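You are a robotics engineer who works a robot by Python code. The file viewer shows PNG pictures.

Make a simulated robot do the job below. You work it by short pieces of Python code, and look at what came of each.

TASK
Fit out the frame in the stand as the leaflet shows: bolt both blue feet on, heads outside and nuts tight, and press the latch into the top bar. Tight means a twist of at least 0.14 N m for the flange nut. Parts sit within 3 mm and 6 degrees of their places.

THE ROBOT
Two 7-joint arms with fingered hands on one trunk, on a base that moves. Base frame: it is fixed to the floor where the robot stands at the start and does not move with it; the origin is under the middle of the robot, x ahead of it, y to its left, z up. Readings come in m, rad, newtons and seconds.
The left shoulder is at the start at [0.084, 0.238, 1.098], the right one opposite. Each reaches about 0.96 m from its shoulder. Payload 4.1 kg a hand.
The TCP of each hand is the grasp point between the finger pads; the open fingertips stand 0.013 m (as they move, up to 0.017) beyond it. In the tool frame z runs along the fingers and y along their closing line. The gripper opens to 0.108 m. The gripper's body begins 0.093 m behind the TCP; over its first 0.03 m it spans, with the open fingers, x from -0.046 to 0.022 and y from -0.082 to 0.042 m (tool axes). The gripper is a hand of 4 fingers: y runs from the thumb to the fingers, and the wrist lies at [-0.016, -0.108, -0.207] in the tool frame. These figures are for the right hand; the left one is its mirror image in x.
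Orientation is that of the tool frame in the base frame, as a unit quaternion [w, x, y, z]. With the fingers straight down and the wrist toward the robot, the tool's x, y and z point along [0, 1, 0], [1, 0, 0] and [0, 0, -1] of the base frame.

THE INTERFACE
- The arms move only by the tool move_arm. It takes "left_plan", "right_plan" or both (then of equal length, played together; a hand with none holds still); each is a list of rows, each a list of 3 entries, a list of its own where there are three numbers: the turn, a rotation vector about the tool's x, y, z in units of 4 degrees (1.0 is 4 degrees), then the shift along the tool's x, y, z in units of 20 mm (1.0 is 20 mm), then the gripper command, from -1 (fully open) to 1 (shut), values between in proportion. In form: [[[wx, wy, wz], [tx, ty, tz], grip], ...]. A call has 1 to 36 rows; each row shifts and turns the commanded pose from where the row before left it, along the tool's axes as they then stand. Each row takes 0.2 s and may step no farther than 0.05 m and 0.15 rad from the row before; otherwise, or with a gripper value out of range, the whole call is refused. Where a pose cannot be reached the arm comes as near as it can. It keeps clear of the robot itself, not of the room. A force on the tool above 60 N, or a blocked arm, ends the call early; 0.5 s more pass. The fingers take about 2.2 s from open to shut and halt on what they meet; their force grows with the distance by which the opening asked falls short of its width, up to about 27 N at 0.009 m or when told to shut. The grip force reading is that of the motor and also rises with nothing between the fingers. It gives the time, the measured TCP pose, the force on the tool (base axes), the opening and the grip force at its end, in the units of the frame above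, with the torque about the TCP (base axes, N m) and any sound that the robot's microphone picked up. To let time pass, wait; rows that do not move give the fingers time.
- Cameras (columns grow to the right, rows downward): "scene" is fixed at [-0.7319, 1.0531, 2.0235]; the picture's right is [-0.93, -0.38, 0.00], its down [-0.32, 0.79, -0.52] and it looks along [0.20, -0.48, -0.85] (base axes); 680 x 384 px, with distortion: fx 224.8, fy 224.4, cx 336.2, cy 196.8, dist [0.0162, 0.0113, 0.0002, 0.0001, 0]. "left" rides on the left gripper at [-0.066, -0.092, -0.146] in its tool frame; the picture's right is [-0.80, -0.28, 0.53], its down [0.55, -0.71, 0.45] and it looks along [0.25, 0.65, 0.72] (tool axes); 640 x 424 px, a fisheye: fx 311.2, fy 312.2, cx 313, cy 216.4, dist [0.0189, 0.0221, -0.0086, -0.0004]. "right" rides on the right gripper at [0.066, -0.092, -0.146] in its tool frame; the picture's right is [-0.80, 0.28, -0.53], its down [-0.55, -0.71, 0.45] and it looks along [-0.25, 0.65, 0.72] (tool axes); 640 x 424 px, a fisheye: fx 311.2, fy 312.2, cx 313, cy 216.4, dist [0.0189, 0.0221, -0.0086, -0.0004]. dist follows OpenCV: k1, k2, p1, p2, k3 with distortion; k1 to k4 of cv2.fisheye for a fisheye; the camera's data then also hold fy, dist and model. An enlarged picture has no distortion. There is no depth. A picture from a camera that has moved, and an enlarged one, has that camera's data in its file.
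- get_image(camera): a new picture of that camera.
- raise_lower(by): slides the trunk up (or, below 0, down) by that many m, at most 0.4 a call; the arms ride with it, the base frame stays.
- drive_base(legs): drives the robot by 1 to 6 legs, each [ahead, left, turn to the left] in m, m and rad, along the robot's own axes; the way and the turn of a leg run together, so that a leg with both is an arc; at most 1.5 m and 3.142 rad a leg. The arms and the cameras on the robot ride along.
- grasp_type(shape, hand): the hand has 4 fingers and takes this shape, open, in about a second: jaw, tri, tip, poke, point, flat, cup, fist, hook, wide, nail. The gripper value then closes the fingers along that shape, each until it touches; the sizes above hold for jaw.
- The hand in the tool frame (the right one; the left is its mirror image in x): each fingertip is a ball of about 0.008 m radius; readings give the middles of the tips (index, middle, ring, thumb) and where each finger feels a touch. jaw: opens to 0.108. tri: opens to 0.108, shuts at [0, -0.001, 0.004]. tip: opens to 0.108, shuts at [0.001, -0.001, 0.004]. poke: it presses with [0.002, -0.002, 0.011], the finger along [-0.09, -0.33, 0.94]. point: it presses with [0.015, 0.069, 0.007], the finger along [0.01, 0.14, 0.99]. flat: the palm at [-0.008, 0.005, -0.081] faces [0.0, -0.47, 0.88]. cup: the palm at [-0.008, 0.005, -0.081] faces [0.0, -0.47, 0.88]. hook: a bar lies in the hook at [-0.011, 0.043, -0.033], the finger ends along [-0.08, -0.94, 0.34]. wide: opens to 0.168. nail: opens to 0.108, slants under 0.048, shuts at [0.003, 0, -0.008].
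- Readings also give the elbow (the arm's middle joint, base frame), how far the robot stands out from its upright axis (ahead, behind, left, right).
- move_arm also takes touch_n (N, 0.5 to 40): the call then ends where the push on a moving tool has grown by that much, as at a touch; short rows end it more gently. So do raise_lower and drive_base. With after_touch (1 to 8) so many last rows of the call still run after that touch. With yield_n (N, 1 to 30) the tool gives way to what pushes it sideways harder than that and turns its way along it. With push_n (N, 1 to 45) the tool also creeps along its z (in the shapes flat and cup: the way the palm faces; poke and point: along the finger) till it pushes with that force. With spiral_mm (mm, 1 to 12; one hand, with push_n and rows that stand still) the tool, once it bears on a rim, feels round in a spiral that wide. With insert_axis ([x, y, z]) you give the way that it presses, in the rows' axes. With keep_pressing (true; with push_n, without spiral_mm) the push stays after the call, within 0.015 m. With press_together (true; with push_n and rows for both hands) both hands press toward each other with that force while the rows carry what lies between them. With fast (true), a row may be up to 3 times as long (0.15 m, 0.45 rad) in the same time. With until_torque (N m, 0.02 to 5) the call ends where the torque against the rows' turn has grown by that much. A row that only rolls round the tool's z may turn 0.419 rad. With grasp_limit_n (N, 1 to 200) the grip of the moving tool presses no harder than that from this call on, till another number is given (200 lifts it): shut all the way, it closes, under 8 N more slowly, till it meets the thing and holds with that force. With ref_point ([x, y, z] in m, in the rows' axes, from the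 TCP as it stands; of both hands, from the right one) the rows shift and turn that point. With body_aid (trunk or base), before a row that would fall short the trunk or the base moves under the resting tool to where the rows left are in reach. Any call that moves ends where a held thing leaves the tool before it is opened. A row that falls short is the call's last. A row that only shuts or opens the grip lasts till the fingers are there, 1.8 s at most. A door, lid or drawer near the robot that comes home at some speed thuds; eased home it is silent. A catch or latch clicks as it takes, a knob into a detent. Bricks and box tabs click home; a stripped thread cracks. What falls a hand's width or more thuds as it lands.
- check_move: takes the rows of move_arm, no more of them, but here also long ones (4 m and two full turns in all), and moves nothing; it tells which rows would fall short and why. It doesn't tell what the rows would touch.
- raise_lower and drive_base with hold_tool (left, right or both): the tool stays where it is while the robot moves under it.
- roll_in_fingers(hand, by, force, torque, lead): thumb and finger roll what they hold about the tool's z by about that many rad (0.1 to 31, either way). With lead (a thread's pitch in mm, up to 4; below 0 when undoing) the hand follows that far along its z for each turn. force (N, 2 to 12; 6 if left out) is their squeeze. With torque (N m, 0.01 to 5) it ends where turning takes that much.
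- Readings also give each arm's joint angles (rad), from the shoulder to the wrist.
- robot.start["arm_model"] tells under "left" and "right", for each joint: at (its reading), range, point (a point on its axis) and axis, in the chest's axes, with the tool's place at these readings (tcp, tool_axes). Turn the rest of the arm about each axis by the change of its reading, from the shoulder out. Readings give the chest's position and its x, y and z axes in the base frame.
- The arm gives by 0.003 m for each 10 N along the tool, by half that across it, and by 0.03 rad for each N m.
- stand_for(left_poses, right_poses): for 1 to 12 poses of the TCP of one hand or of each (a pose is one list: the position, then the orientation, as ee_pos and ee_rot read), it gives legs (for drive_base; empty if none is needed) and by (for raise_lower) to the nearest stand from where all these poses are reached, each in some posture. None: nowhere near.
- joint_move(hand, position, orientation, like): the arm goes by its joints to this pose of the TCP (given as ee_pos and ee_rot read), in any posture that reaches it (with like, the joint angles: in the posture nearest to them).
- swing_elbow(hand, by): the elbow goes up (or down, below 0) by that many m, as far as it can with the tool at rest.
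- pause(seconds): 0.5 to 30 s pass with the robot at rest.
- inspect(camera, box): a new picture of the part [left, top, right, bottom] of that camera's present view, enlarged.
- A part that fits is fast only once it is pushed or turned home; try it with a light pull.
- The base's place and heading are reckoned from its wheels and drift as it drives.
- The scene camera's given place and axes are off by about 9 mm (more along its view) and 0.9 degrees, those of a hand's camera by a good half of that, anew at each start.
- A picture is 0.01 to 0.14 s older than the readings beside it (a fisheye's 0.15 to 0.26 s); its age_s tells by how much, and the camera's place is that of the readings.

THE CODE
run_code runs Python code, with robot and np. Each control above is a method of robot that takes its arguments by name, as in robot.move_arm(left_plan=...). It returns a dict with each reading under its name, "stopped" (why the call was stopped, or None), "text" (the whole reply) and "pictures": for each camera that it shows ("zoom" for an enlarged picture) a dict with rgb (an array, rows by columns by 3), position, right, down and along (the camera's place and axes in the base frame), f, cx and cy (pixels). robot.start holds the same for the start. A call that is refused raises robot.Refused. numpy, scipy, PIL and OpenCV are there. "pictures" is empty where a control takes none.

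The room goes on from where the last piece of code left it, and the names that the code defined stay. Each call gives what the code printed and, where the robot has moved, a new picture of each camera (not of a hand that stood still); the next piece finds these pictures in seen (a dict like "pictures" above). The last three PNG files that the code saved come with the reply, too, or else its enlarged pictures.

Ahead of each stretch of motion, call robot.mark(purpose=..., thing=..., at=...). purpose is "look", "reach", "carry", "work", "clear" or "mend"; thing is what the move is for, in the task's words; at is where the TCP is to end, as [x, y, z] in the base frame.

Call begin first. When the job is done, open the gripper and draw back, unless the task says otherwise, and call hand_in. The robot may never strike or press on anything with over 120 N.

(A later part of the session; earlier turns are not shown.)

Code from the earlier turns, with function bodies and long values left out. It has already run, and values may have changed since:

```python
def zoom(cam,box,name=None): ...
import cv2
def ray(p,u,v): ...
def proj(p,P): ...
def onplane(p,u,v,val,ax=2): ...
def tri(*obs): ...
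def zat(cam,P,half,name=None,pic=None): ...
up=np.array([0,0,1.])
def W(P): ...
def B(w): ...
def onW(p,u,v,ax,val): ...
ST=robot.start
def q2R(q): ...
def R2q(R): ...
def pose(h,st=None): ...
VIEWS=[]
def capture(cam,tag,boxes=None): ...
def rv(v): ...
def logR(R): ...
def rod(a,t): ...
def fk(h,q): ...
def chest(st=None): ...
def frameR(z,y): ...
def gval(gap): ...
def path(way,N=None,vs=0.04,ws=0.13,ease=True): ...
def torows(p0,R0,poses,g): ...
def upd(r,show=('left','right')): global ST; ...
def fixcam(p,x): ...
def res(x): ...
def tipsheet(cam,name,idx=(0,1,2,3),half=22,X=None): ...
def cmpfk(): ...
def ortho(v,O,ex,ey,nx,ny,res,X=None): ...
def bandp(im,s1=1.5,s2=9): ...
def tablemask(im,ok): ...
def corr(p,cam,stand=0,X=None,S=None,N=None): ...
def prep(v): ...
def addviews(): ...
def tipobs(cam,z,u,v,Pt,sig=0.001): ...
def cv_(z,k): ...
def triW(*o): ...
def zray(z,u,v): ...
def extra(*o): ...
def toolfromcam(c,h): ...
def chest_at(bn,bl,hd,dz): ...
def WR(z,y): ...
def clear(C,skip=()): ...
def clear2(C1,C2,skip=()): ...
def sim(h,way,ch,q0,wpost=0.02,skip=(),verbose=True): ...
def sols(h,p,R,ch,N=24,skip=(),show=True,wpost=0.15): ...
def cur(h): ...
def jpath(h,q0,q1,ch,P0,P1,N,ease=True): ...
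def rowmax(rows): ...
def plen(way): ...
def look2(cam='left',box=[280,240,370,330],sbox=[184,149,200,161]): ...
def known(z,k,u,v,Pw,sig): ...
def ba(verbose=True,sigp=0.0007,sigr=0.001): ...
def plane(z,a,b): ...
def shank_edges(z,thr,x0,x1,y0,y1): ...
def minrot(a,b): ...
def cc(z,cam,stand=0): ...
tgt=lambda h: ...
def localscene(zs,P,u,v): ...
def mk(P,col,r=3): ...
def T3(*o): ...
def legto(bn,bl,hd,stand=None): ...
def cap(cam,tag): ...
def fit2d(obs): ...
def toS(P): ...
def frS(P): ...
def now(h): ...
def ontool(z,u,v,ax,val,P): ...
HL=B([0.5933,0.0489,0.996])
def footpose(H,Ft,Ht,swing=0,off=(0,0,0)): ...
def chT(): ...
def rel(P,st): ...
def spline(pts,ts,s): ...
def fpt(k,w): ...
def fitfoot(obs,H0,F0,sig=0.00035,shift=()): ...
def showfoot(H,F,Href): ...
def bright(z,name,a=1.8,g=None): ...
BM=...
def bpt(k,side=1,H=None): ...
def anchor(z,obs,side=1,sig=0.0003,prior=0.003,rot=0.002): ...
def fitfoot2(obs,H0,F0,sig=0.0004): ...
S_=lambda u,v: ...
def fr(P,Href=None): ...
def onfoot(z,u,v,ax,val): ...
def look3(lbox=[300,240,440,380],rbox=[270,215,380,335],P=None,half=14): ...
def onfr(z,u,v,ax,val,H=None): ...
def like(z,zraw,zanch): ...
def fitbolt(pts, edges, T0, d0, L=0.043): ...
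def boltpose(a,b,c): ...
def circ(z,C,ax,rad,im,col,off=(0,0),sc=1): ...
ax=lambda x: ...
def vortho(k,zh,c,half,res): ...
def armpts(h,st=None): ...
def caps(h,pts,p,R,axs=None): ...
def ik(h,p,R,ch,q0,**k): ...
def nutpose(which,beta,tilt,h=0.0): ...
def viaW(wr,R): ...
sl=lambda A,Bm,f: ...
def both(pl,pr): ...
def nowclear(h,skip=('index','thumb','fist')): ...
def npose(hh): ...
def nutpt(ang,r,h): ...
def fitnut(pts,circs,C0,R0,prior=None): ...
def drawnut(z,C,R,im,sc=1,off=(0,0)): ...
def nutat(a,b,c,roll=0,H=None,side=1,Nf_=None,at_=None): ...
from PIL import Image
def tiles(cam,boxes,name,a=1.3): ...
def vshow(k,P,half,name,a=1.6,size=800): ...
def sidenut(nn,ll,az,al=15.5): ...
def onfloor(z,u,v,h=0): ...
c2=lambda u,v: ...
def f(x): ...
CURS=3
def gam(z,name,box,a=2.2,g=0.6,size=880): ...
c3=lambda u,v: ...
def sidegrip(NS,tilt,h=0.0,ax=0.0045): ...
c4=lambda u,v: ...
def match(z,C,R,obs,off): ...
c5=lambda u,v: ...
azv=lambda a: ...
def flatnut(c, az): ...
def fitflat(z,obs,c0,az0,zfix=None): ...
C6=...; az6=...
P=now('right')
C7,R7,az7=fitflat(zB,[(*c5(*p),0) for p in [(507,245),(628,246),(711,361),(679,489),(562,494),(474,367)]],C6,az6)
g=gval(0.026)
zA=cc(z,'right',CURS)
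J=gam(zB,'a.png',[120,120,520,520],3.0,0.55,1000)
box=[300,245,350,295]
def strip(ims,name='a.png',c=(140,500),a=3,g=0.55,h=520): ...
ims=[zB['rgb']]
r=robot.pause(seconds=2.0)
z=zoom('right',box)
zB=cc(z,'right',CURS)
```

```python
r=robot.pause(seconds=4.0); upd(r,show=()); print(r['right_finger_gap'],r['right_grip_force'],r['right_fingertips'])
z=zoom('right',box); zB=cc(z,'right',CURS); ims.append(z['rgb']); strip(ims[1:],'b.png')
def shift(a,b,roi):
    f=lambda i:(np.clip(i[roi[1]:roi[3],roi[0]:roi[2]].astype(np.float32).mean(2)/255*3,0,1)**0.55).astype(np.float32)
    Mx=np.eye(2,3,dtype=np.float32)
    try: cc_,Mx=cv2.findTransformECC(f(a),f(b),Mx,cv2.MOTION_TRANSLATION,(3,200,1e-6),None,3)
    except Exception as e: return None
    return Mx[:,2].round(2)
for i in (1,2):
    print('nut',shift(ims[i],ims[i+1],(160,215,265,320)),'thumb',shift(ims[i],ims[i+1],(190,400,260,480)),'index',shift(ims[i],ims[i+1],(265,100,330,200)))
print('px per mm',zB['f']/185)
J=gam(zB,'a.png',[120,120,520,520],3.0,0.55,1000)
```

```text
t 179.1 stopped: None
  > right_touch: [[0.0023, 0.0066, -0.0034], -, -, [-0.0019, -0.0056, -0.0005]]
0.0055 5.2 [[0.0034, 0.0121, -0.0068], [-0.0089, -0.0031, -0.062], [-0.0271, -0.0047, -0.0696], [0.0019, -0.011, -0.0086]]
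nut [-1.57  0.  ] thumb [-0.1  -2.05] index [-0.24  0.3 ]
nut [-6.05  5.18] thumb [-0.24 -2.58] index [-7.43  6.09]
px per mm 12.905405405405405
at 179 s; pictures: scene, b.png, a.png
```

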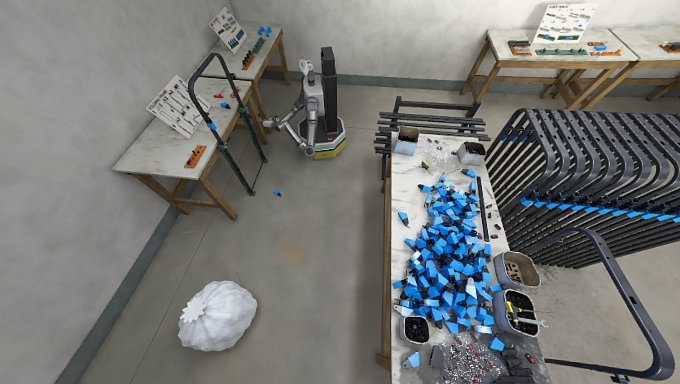

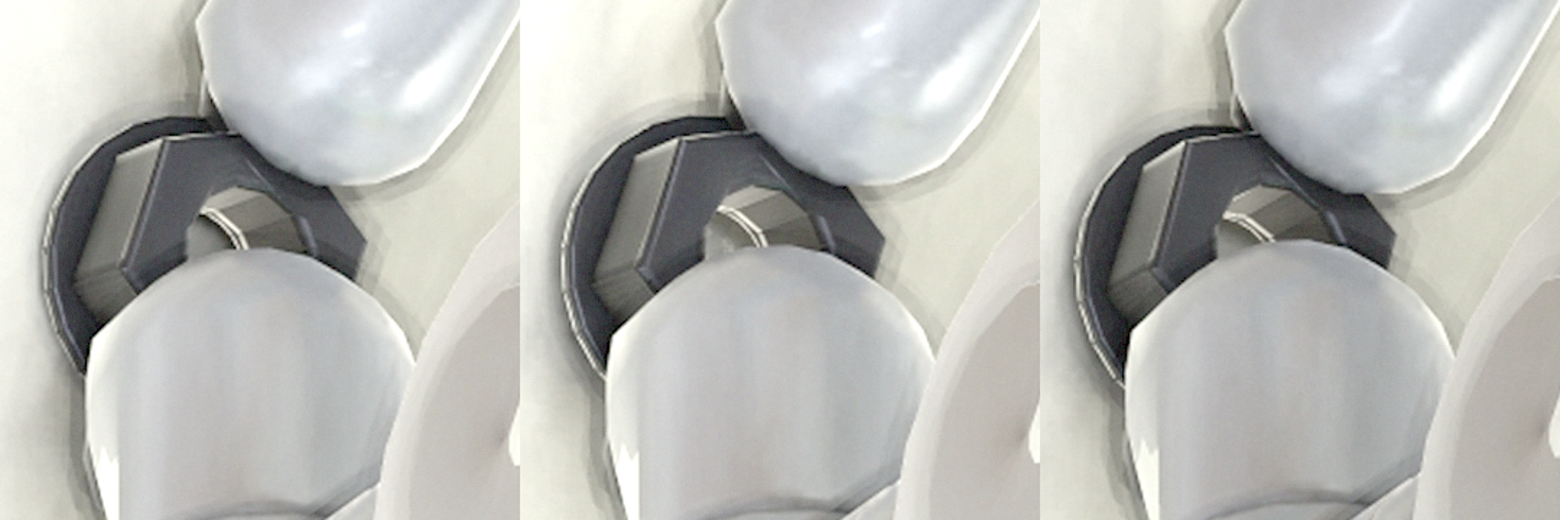

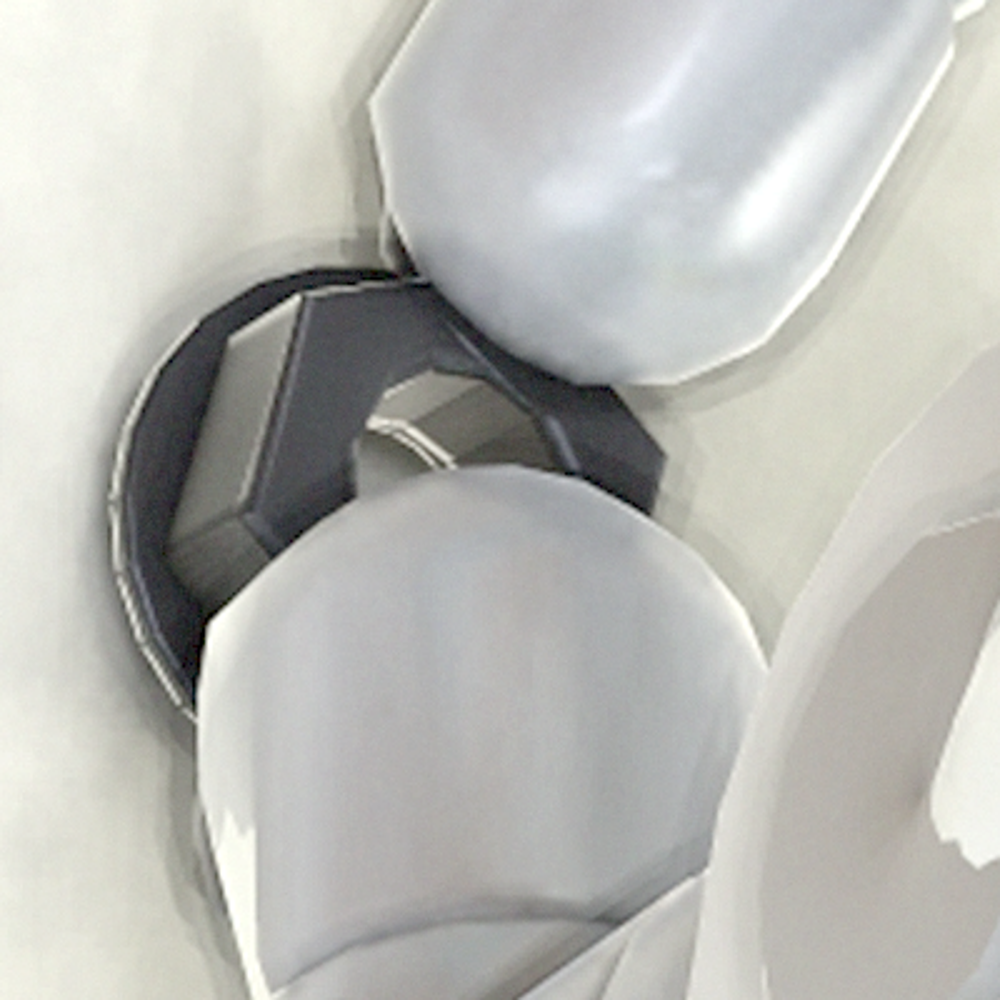

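```python
P=now('right')
def G(i): return (np.clip(i.astype(float)/255*3,0,1)**0.55*255).astype(np.uint8)
for k in (0,2,3): Image.fromarray(G(ims[k])).crop([120,120,520,520]).resize((1000,1000),Image.BICUBIC).save('k%d.png'%k)
```

```text
at 179 s; pictures: k0.png, k2.png, k3.png
```

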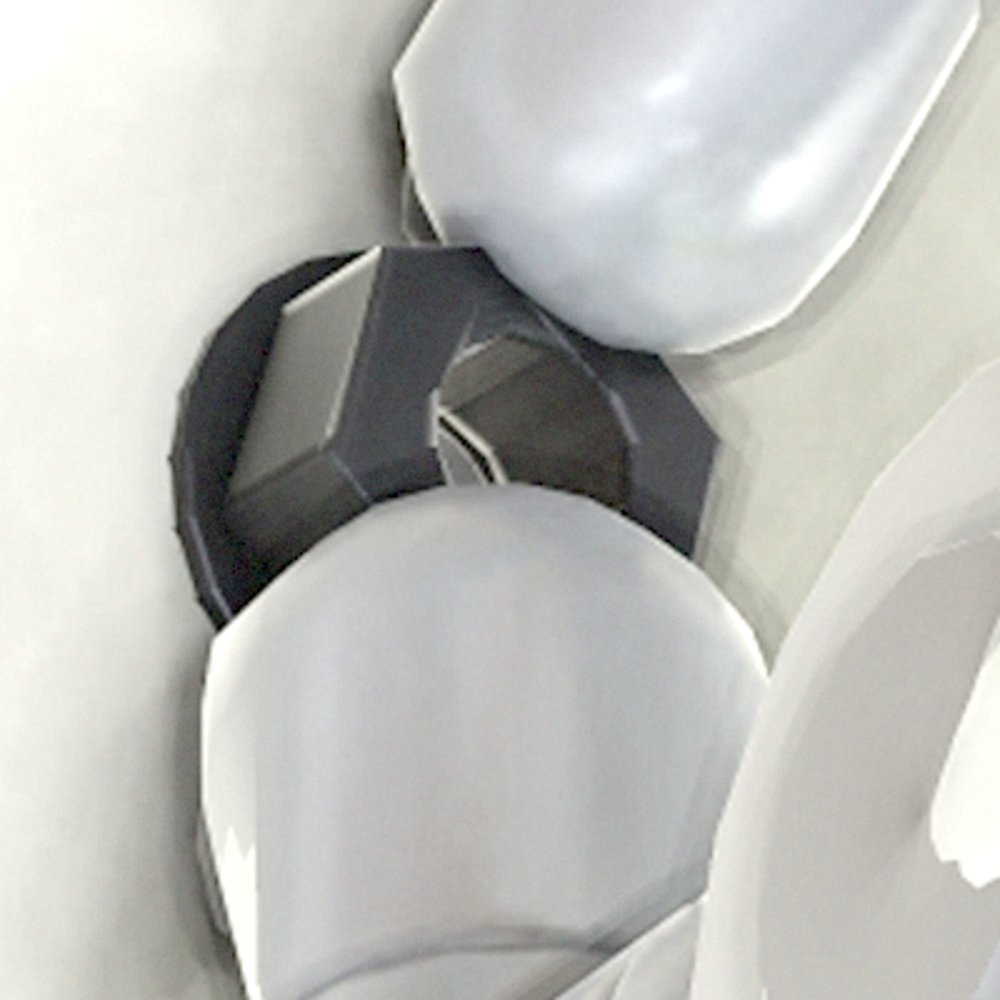

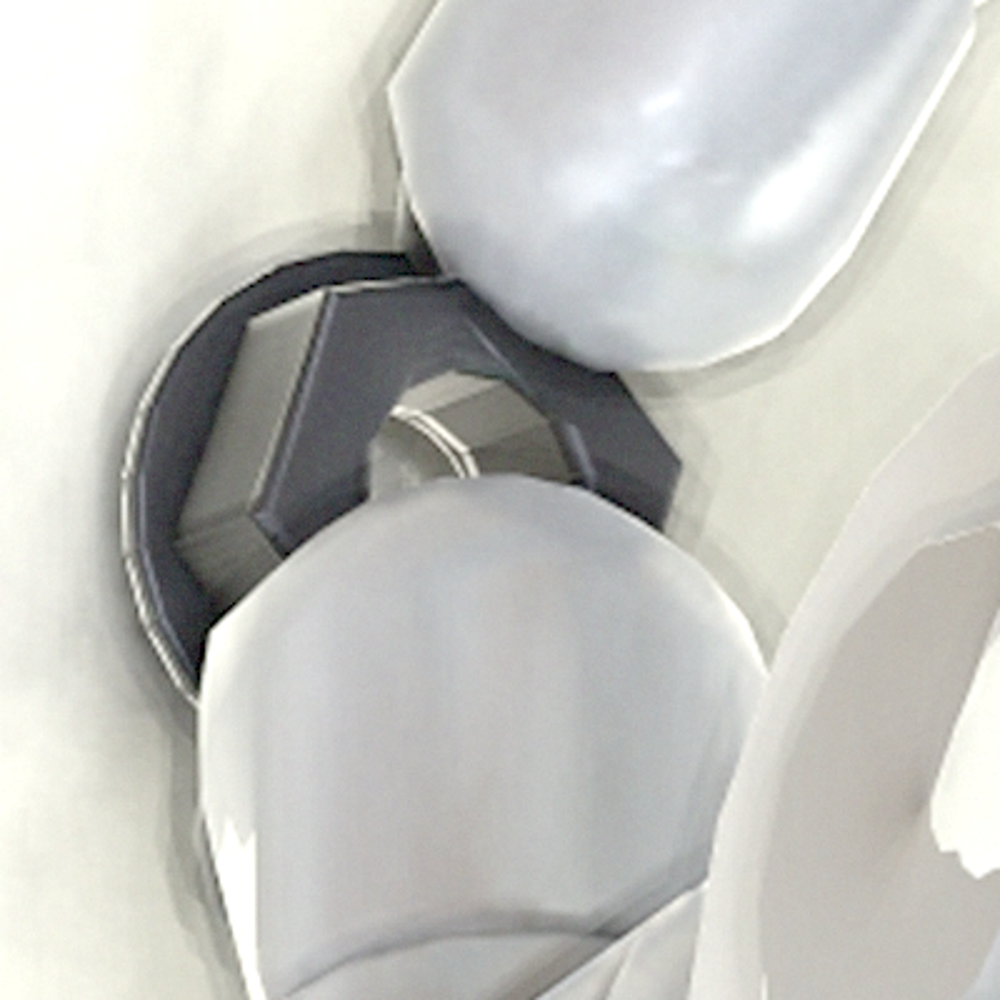

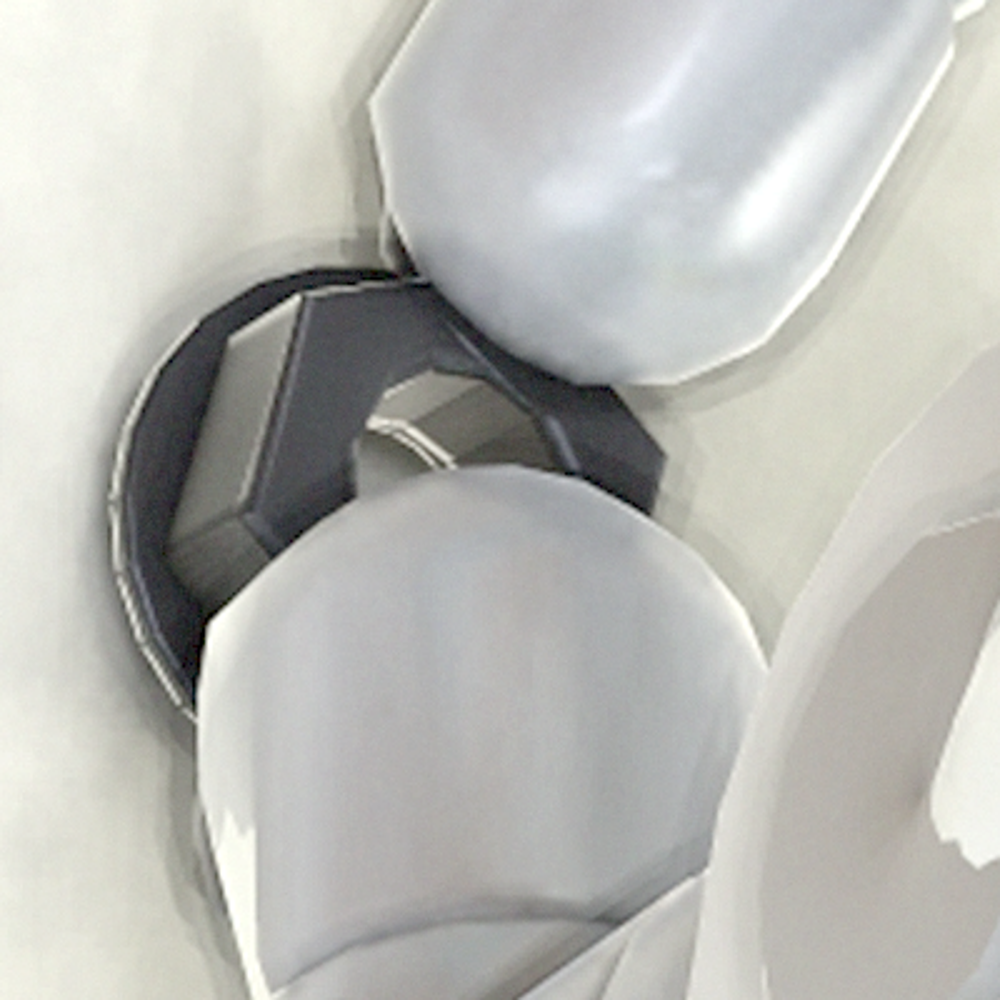

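```python
obsS={0:([(381,247),(330,449),(719,438)],[(285,310),(228,500)],[(169,455),(178,400),(176,528),(300,264)]),
      2:([(329,291),(254,514),(681,462)],[(249,320),(178,541)],[(121,500),(150,390),(134,610),(280,267)]),
      3:([(300,293),(246,511),(665,457)],[(229,341),(168,548)],[(108,500),(132,410),(120,600),(270,281)])}
def fitheld(z,P,tops,bots,rim,R0t=None,C0t=(0.002,0,-0.004),prior=0.002,show=None,off=(120,120),sc=2.5,conv=None):
    conv=conv or c4
    R0t=np.array([[0,-1,0],[1,0,0],[0,0,1.]]) if R0t is None else R0t
    C0=P[0]+P[1]@np.array(C0t); R0=P[1]@R0t
    pts=match(z,C0,R0,[(*conv(*p),0) for p in tops]+[(*conv(*p),0.006) for p in bots],np.zeros(2))
    C,R=fitnut(pts,[(z,*conv(*p),0.0084,0.0064) for p in rim],C0,R0)
    Rt=P[1].T@R; print('top',(P[1].T@(C-P[0])*1000).round(1),'axis',Rt[:,2].round(3),'corner',Rt[:,0].round(3)); return C,R
for k,o in obsS.items(): C8,R8=fitheld(zB,P,*o)
J=gam(zB,'a.png',[120,120,520,520],3.0,0.55,1000); drawnut(zB,C8,R8,J,2.5,np.array([120,120])); Image.fromarray(J).save('a.png')
print('lowest',min((C8+R8@nutpt(a,0.0083,0.0068))[2] for a in range(0,360,10)))
```

```text
res [-0.9  2.2 -2.  -2.3 -1.8  0.5 -0.8 -2.6  1.8 -7.5  4.3 -5.9 16.3 -2.   6.8  0.1  0.5 -0.2  6.1 -0.7  2.8  4.8  0.1  0.4  0.2]
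top [  8.1  -6.2 -18.3] axis [-0.061 -0.226  0.972] corner [0.098 0.968 0.231]
res [ 0.2 -0.1  0.1 -0.1  0.2 -0.2 -0.4 -0.2  0.  -0.1  0.5 -0.4  0.1  1.2 -0.8  1.1  0.3  1.7 -0.3  0.5  0.2  0.1 -0.3 -0.3  0.2]
top [ 3.2  0.8 -4.4] axis [-0.034  0.227  0.973] corner [ 0.091  0.97  -0.223]
res [ 0.3 -0.8  0.7  0.1  0.7 -0.5 -0.  -0.  -0.   0.4  0.6 -0.3 -0.8  1.3 -1.1  1.2  0.4  1.5 -0.2  0.6  0.1 -0.2 -0.3 -0.2  0.2]
top [ 3.3  1.4 -3.4] axis [-0.078  0.147  0.986] corner [ 0.094  0.986 -0.139]
lowest 0.002647610638383391
at 179 s; pictures: a.png
```

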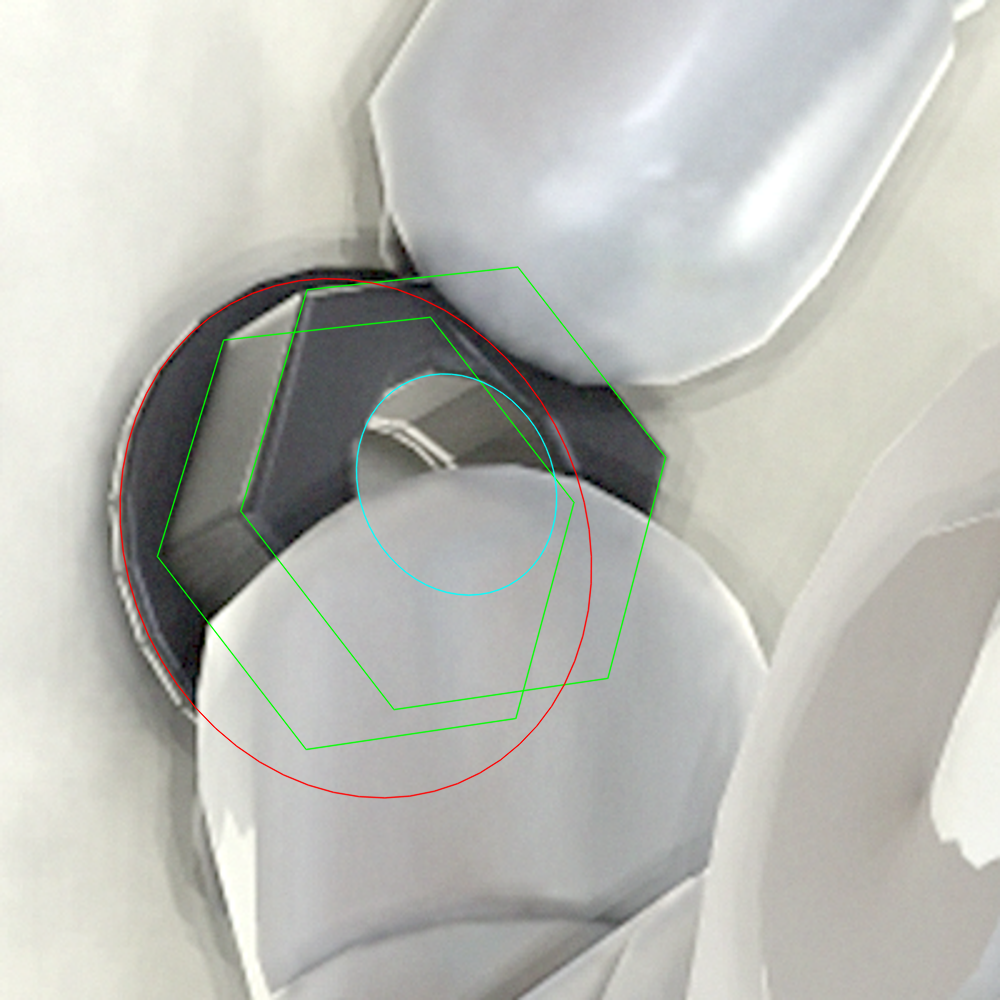

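```python
r=robot.move_arm(right_plan=[[[0,0,0],[0,0,0],1.0]],grasp_limit_n=1.5); upd(r,show=('right',)); print(ST['right_fingertips'])
ims2=[ims[-1],zoom('right',box)['rgb']]
for i in range(2):
    r=robot.pause(seconds=3.0); upd(r,show=()); print(r['right_finger_gap'],r['right_grip_force'],r['right_fingertips'])
    z=zoom('right',box); zB=cc(z,'right',CURS); ims2.append(z['rgb'])
strip(ims2[1:],'b.png')
for i in range(3):
    print('nut',shift(ims2[i],ims2[i+1],(150,215,265,320)),'thumb',shift(ims2[i],ims2[i+1],(190,400,260,480)),'index',shift(ims2[i],ims2[i+1],(255,100,330,200)))
J=gam(zB,'a.png',[120,120,520,520],3.0,0.55,1000)
```

```text
t 179.7 stopped: None
right W [ 0.6475 -0.9543  0.008 ] F(W) [ 0.4142  0.4104 -0.3   ] T(W) [0.0049 0.0194 0.01  ] gap 0.0053 gf 1.5 elbowW [ 0.2842 -1.0403  0.3471] q [0.291, 0.309, -0.614, 1.028, -0.243, -1.169, 1.787]
  > right_touch: [[0.0013, 0.0055, -0.0051], -, -, [-0.0019, -0.0066, -0.0013]]
  > right joints allow a turn about the tool's z of: [0.873, -2.269]
[[0.0034, 0.0121, -0.0068], [-0.0088, -0.0032, -0.0607], [-0.0266, -0.006, -0.0681], [0.0019, -0.0122, -0.0087]]
t 182.7 stopped: None
  > right_touch: [[0.0018, 0.0057, -0.0052], -, -, [-0.002, -0.0059, -0.0008]]
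0.0076 1.4 [[0.0021, 0.0125, -0.008], [-0.0084, -0.0044, -0.0541], [-0.0261, -0.0061, -0.0635], [0.0019, -0.0122, -0.0087]]
t 185.7 stopped: None
  > right_touch: [[0.002, 0.0064, -0.0046], -, -, [-0.0028, -0.0057, -0.0008]]
0.0076 1.5 [[0.0021, 0.0125, -0.008], [-0.0084, -0.0044, -0.0541], [-0.0261, -0.0061, -0.0635], [0.0019, -0.0122, -0.0087]]
nut [-2.45  1.56] thumb [0.04 2.65] index [-5.18 -3.11]
nut [ 6.52 -0.26] thumb [-0.58  6.05] index [10.81 -2.38]
nut [0.   0.03] thumb [ 0.02 -0.  ] index [0.03 0.  ]
at 186 s; pictures: scene, b.png, a.png
```

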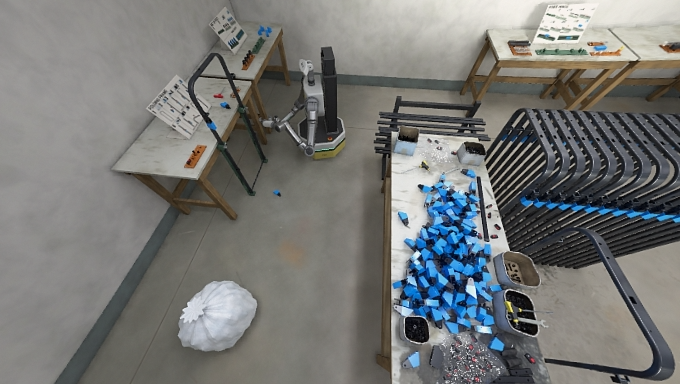

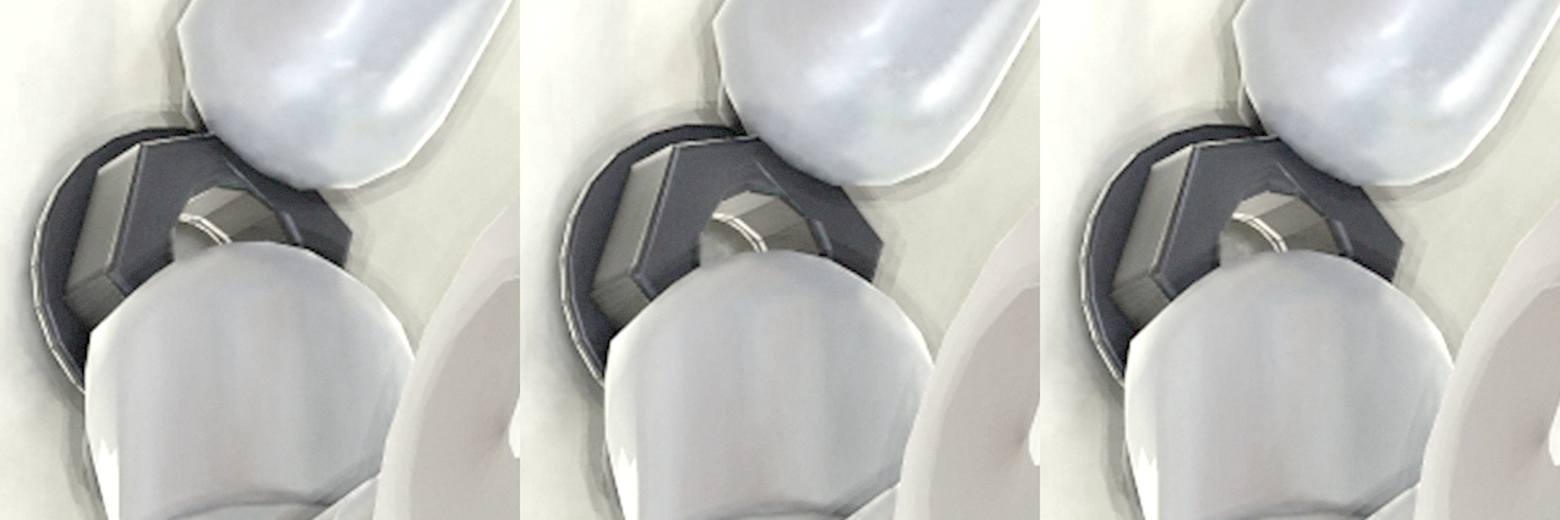

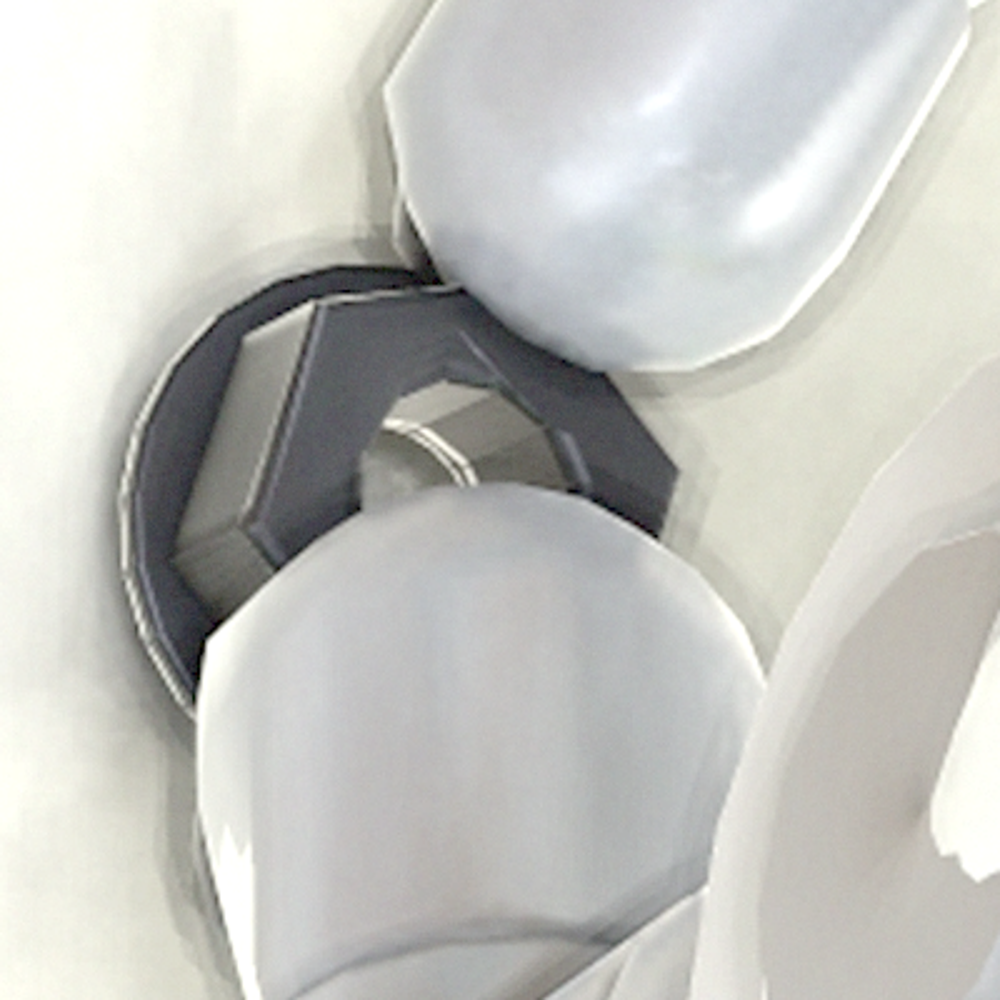

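```python
print(BM)
C8,R8=fitheld(zB,P,[(316,302),(245,521),(679,470)],[(244,338),(174,558)],[(118,500),(150,390),(133,620),(280,277)])
Ct=P[1].T@(C8-P[0]); at=P[1].T@R8[:,2]; Nf=Ct+0.0068*at; print(Ct,at,Nf)
vshow(11,HL,170,'a.png',2.0,900); vshow(13,HL,120,'b.png',2.0,900)
vshow(16,B([0.588,-0.43,1.01]),200,'c.png',2.0,900)
```

```text
{'hole': (0, 8.15, 0), 'a': (-11.4, -0.9, 31.6), 'c': (16.3, -1.0, 31.6), 'b': (-11.6, -29.2, 31.6), 'ab': (-11.6, -0.9, 22.3), 'bb': (-11.6, -29.2, 22.3), 'db': (12.8, -29.2, 22.3), 'kb': (9.1, 7.9, 23.3), 'kf': (-9.1, 7.9, 23.1), 'sh': (33, -14, -5.1), 'lh': (33, -14.4, -34.4), 'stb': (36.6, -14.8, 35.3), 'stfi': (12.8, -31.9, 35.3), 'stfo': (12.7, -14.5, 35.4), 'sbfi': (12.8, -31.9, -14.4), 'holei': (0, -8.15, 0)}
res [ 0.4 -0.2  0.3 -0.3  0.3 -0.3 -0.1 -0.   0.   0.1  0.6 -0.4  0.2  1.1 -0.7  1.   0.6  1.3  0.2  0.4  0.3  0.1 -0.4 -0.3  0.2]
top [ 3.4  0.6 -4.4] axis [-0.079  0.208  0.975] corner [ 0.089  0.976 -0.201]
[ 0.0034  0.0006 -0.0044] [-0.0789  0.2076  0.975 ] [0.0028 0.002  0.0023]
11 67.75382089843458 [572.2462  70.365 ]
13 181.4695540375202 [313.855  181.4696]
16 105.39902428639527 [534.601  123.7641]
at 186 s; pictures: a.png, b.png, c.png
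```

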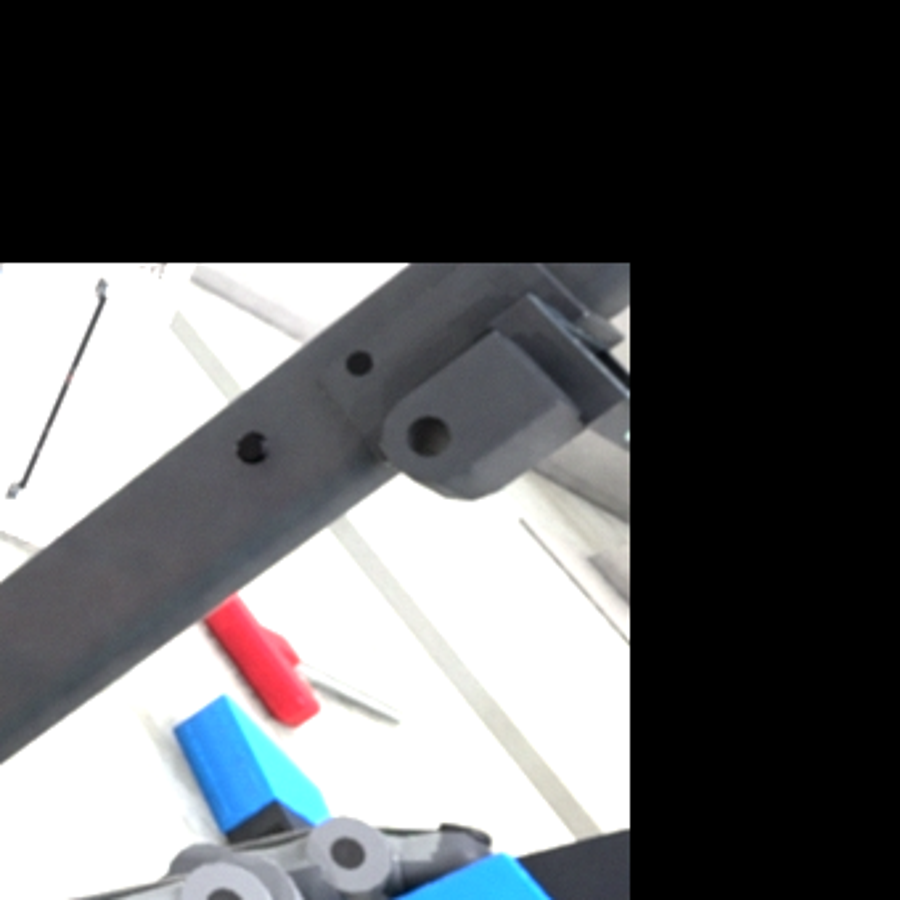

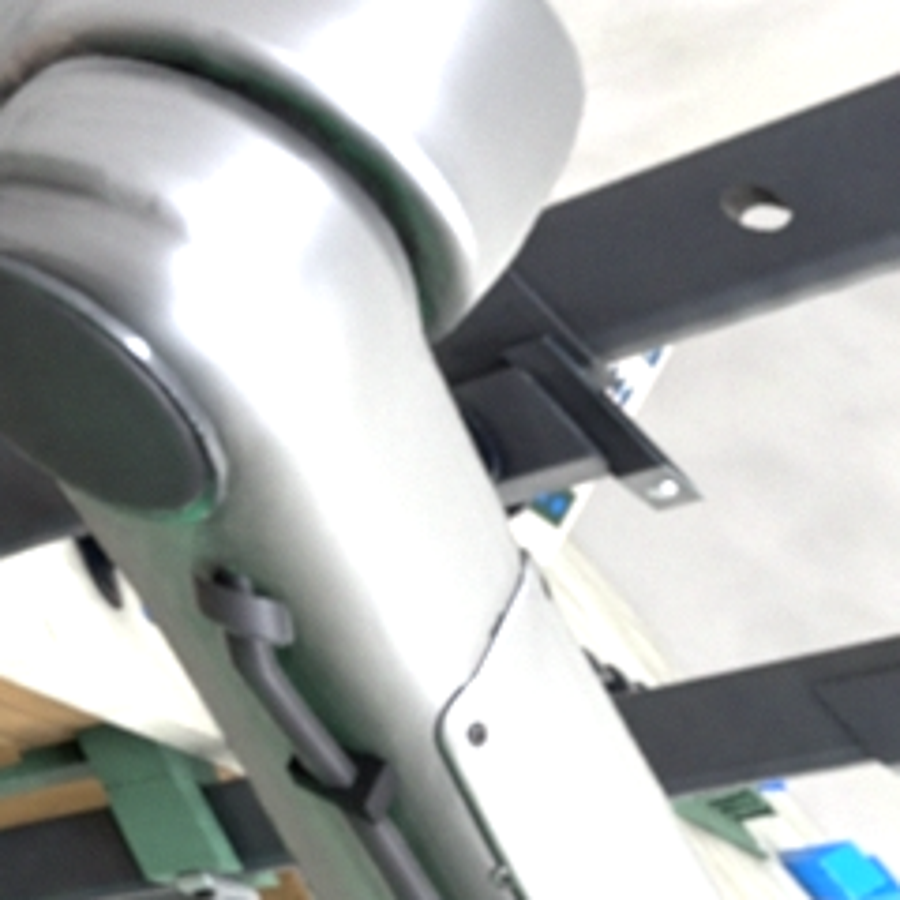

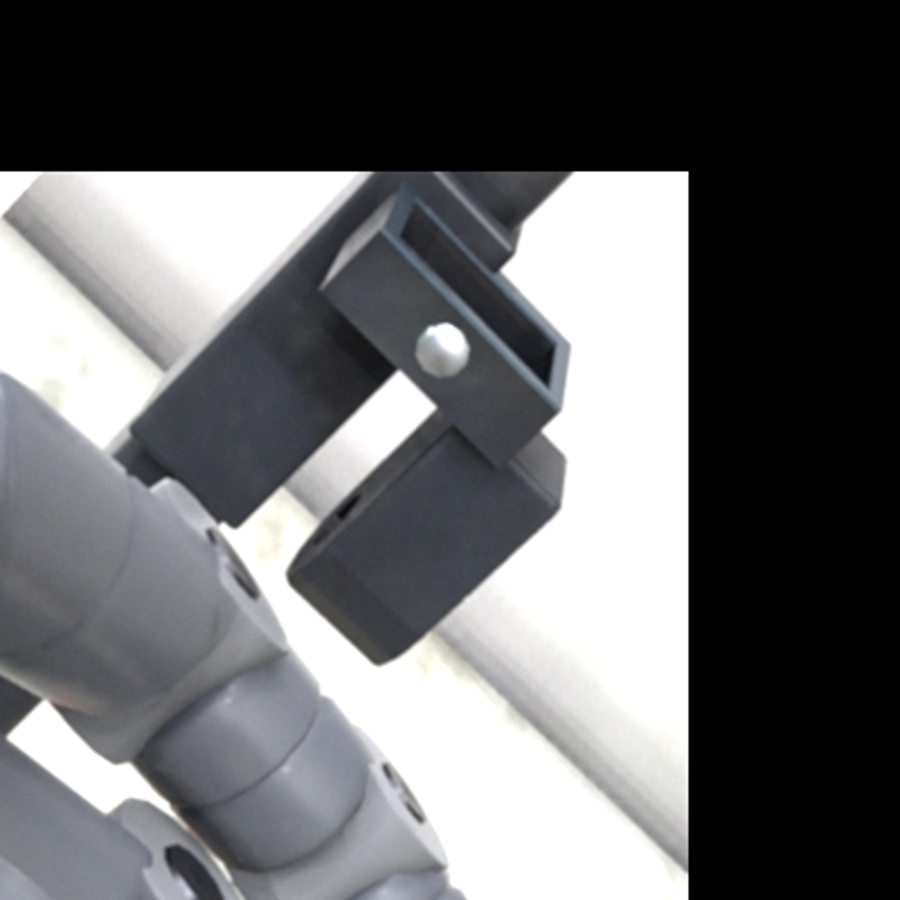

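```python
st=VIEWS[13]['st']; print(st['t'],st['right_shape'],st['right_finger_gap'],W(st['right_ee_pos']))
vshow(13,np.array(st['right_ee_pos'])+0.02*up,170,'a.png',1.5,900)
pl_=robot.get_image(camera='left')['pictures']['left']; print(proj(cc(pl_,'left',CURS),P[0]))
z=zoom('right',[290,170,420,350]); zA=cc(z,'right',CURS); J=gam(zA,'b.png',[0,0,640,640],2.4,0.7,960)
```

```text
114.5 nail 0.1041 [0.7385 0.1459 0.8302]
13 228.0991853619929 [335.3072 228.0992]
[[283.5435 439.2138]]
at 186 s; pictures: a.png, b.png
```

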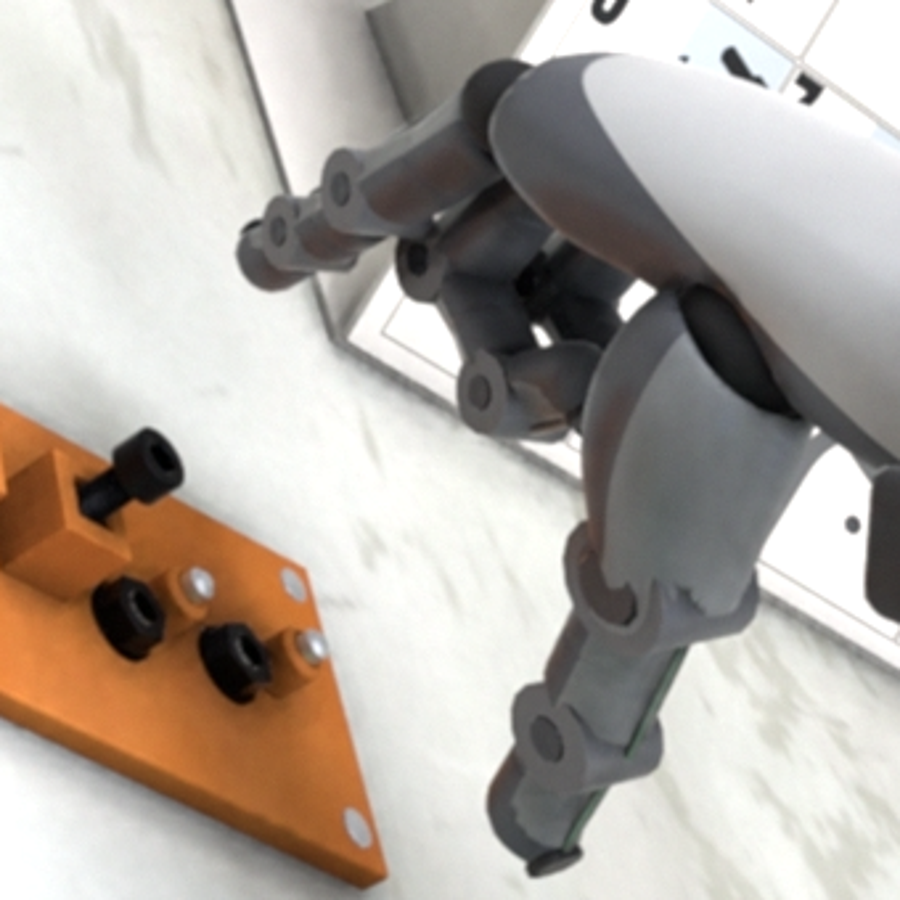

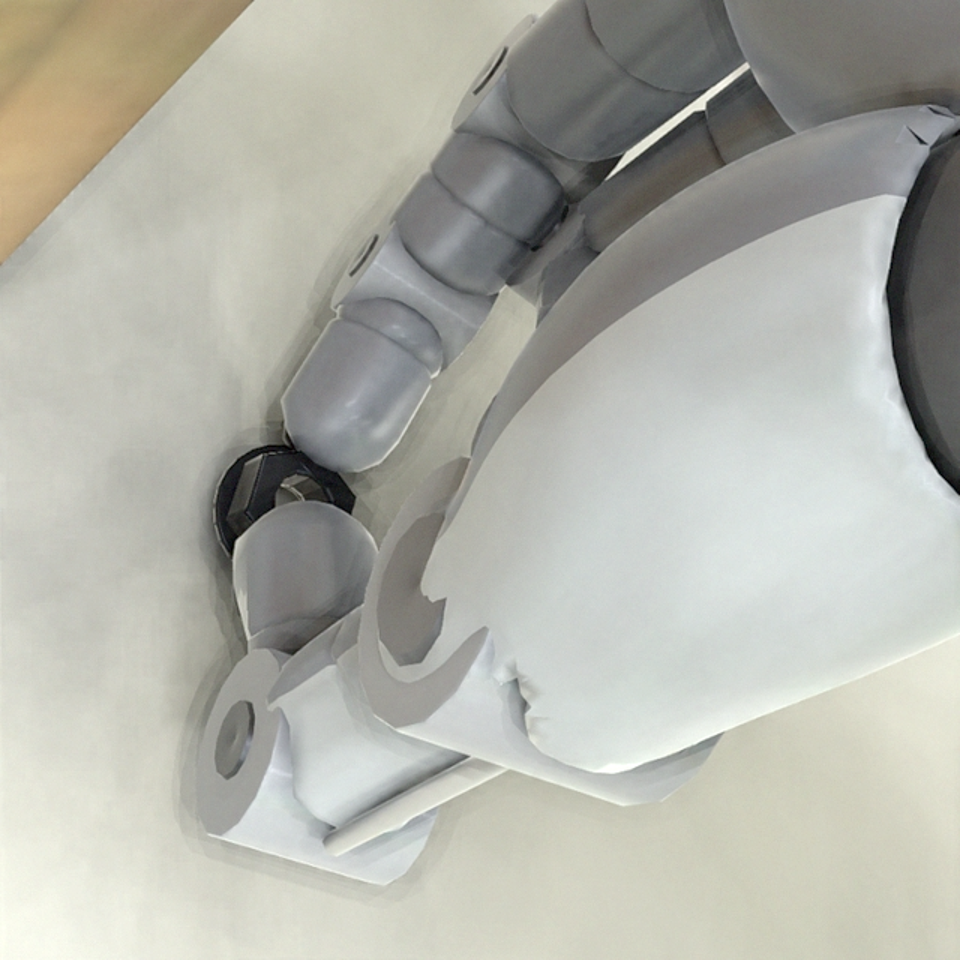

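```python
for nm,p in (('index DIP cap',(364,256)),('index PIP cap',(489,70)),('thumb IP cap',(235,738)),('thumb MP cap',(415,590))):
    print(nm,[(ontool(zA,*c5(*p),0,x,P)*1000).round(1) for x in (0.011,0.013,0.015,0.017)])
for nm,p in (('index ball',(348,410)),('thumb ball',(307,575))):
    print(nm,[(ontool(zA,*c5(*p),2,zz,P)*1000).round(1) for zz in (-0.0075,-0.0087)])
# view 13 + view 12 (same instant) for the open hand: lengths
v13=VIEWS[13]; v12=VIEWS[12]; print(v12['st']['t'])
```

```text
index DIP cap [array([ 11. ,  28.1, -16.4]), array([ 13. ,  24.1, -20.6]), array([ 15. ,  20.1, -24.8]), array([ 17. ,  16. , -29.1])]
index PIP cap [array([ 11. ,  48.8, -34.5]), array([ 13. ,  44.1, -38.1]), array([ 15. ,  39.4, -41.7]), array([ 17. ,  34.6, -45.4])]
thumb IP cap [array([ 11. , -36.7, -21.1]), array([ 13. , -38.6, -25.2]), array([ 15. , -40.5, -29.3]), array([ 17. , -42.4, -33.4])]
thumb MP cap [array([ 11. , -28.7, -45.8]), array([ 13. , -30.8, -49.1]), array([ 15. , -33. , -52.3]), array([ 17. , -35.2, -55.6])]
index ball [array([ 2.6, 13.7, -7.5]), array([ 3.2, 12.7, -8.7])]
thumb ball [array([ 1.7, -9.2, -7.5]), array([  2.3, -10. ,  -8.7])]
114.5
at 186 s; pictures: none, as the robot has not moved
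```

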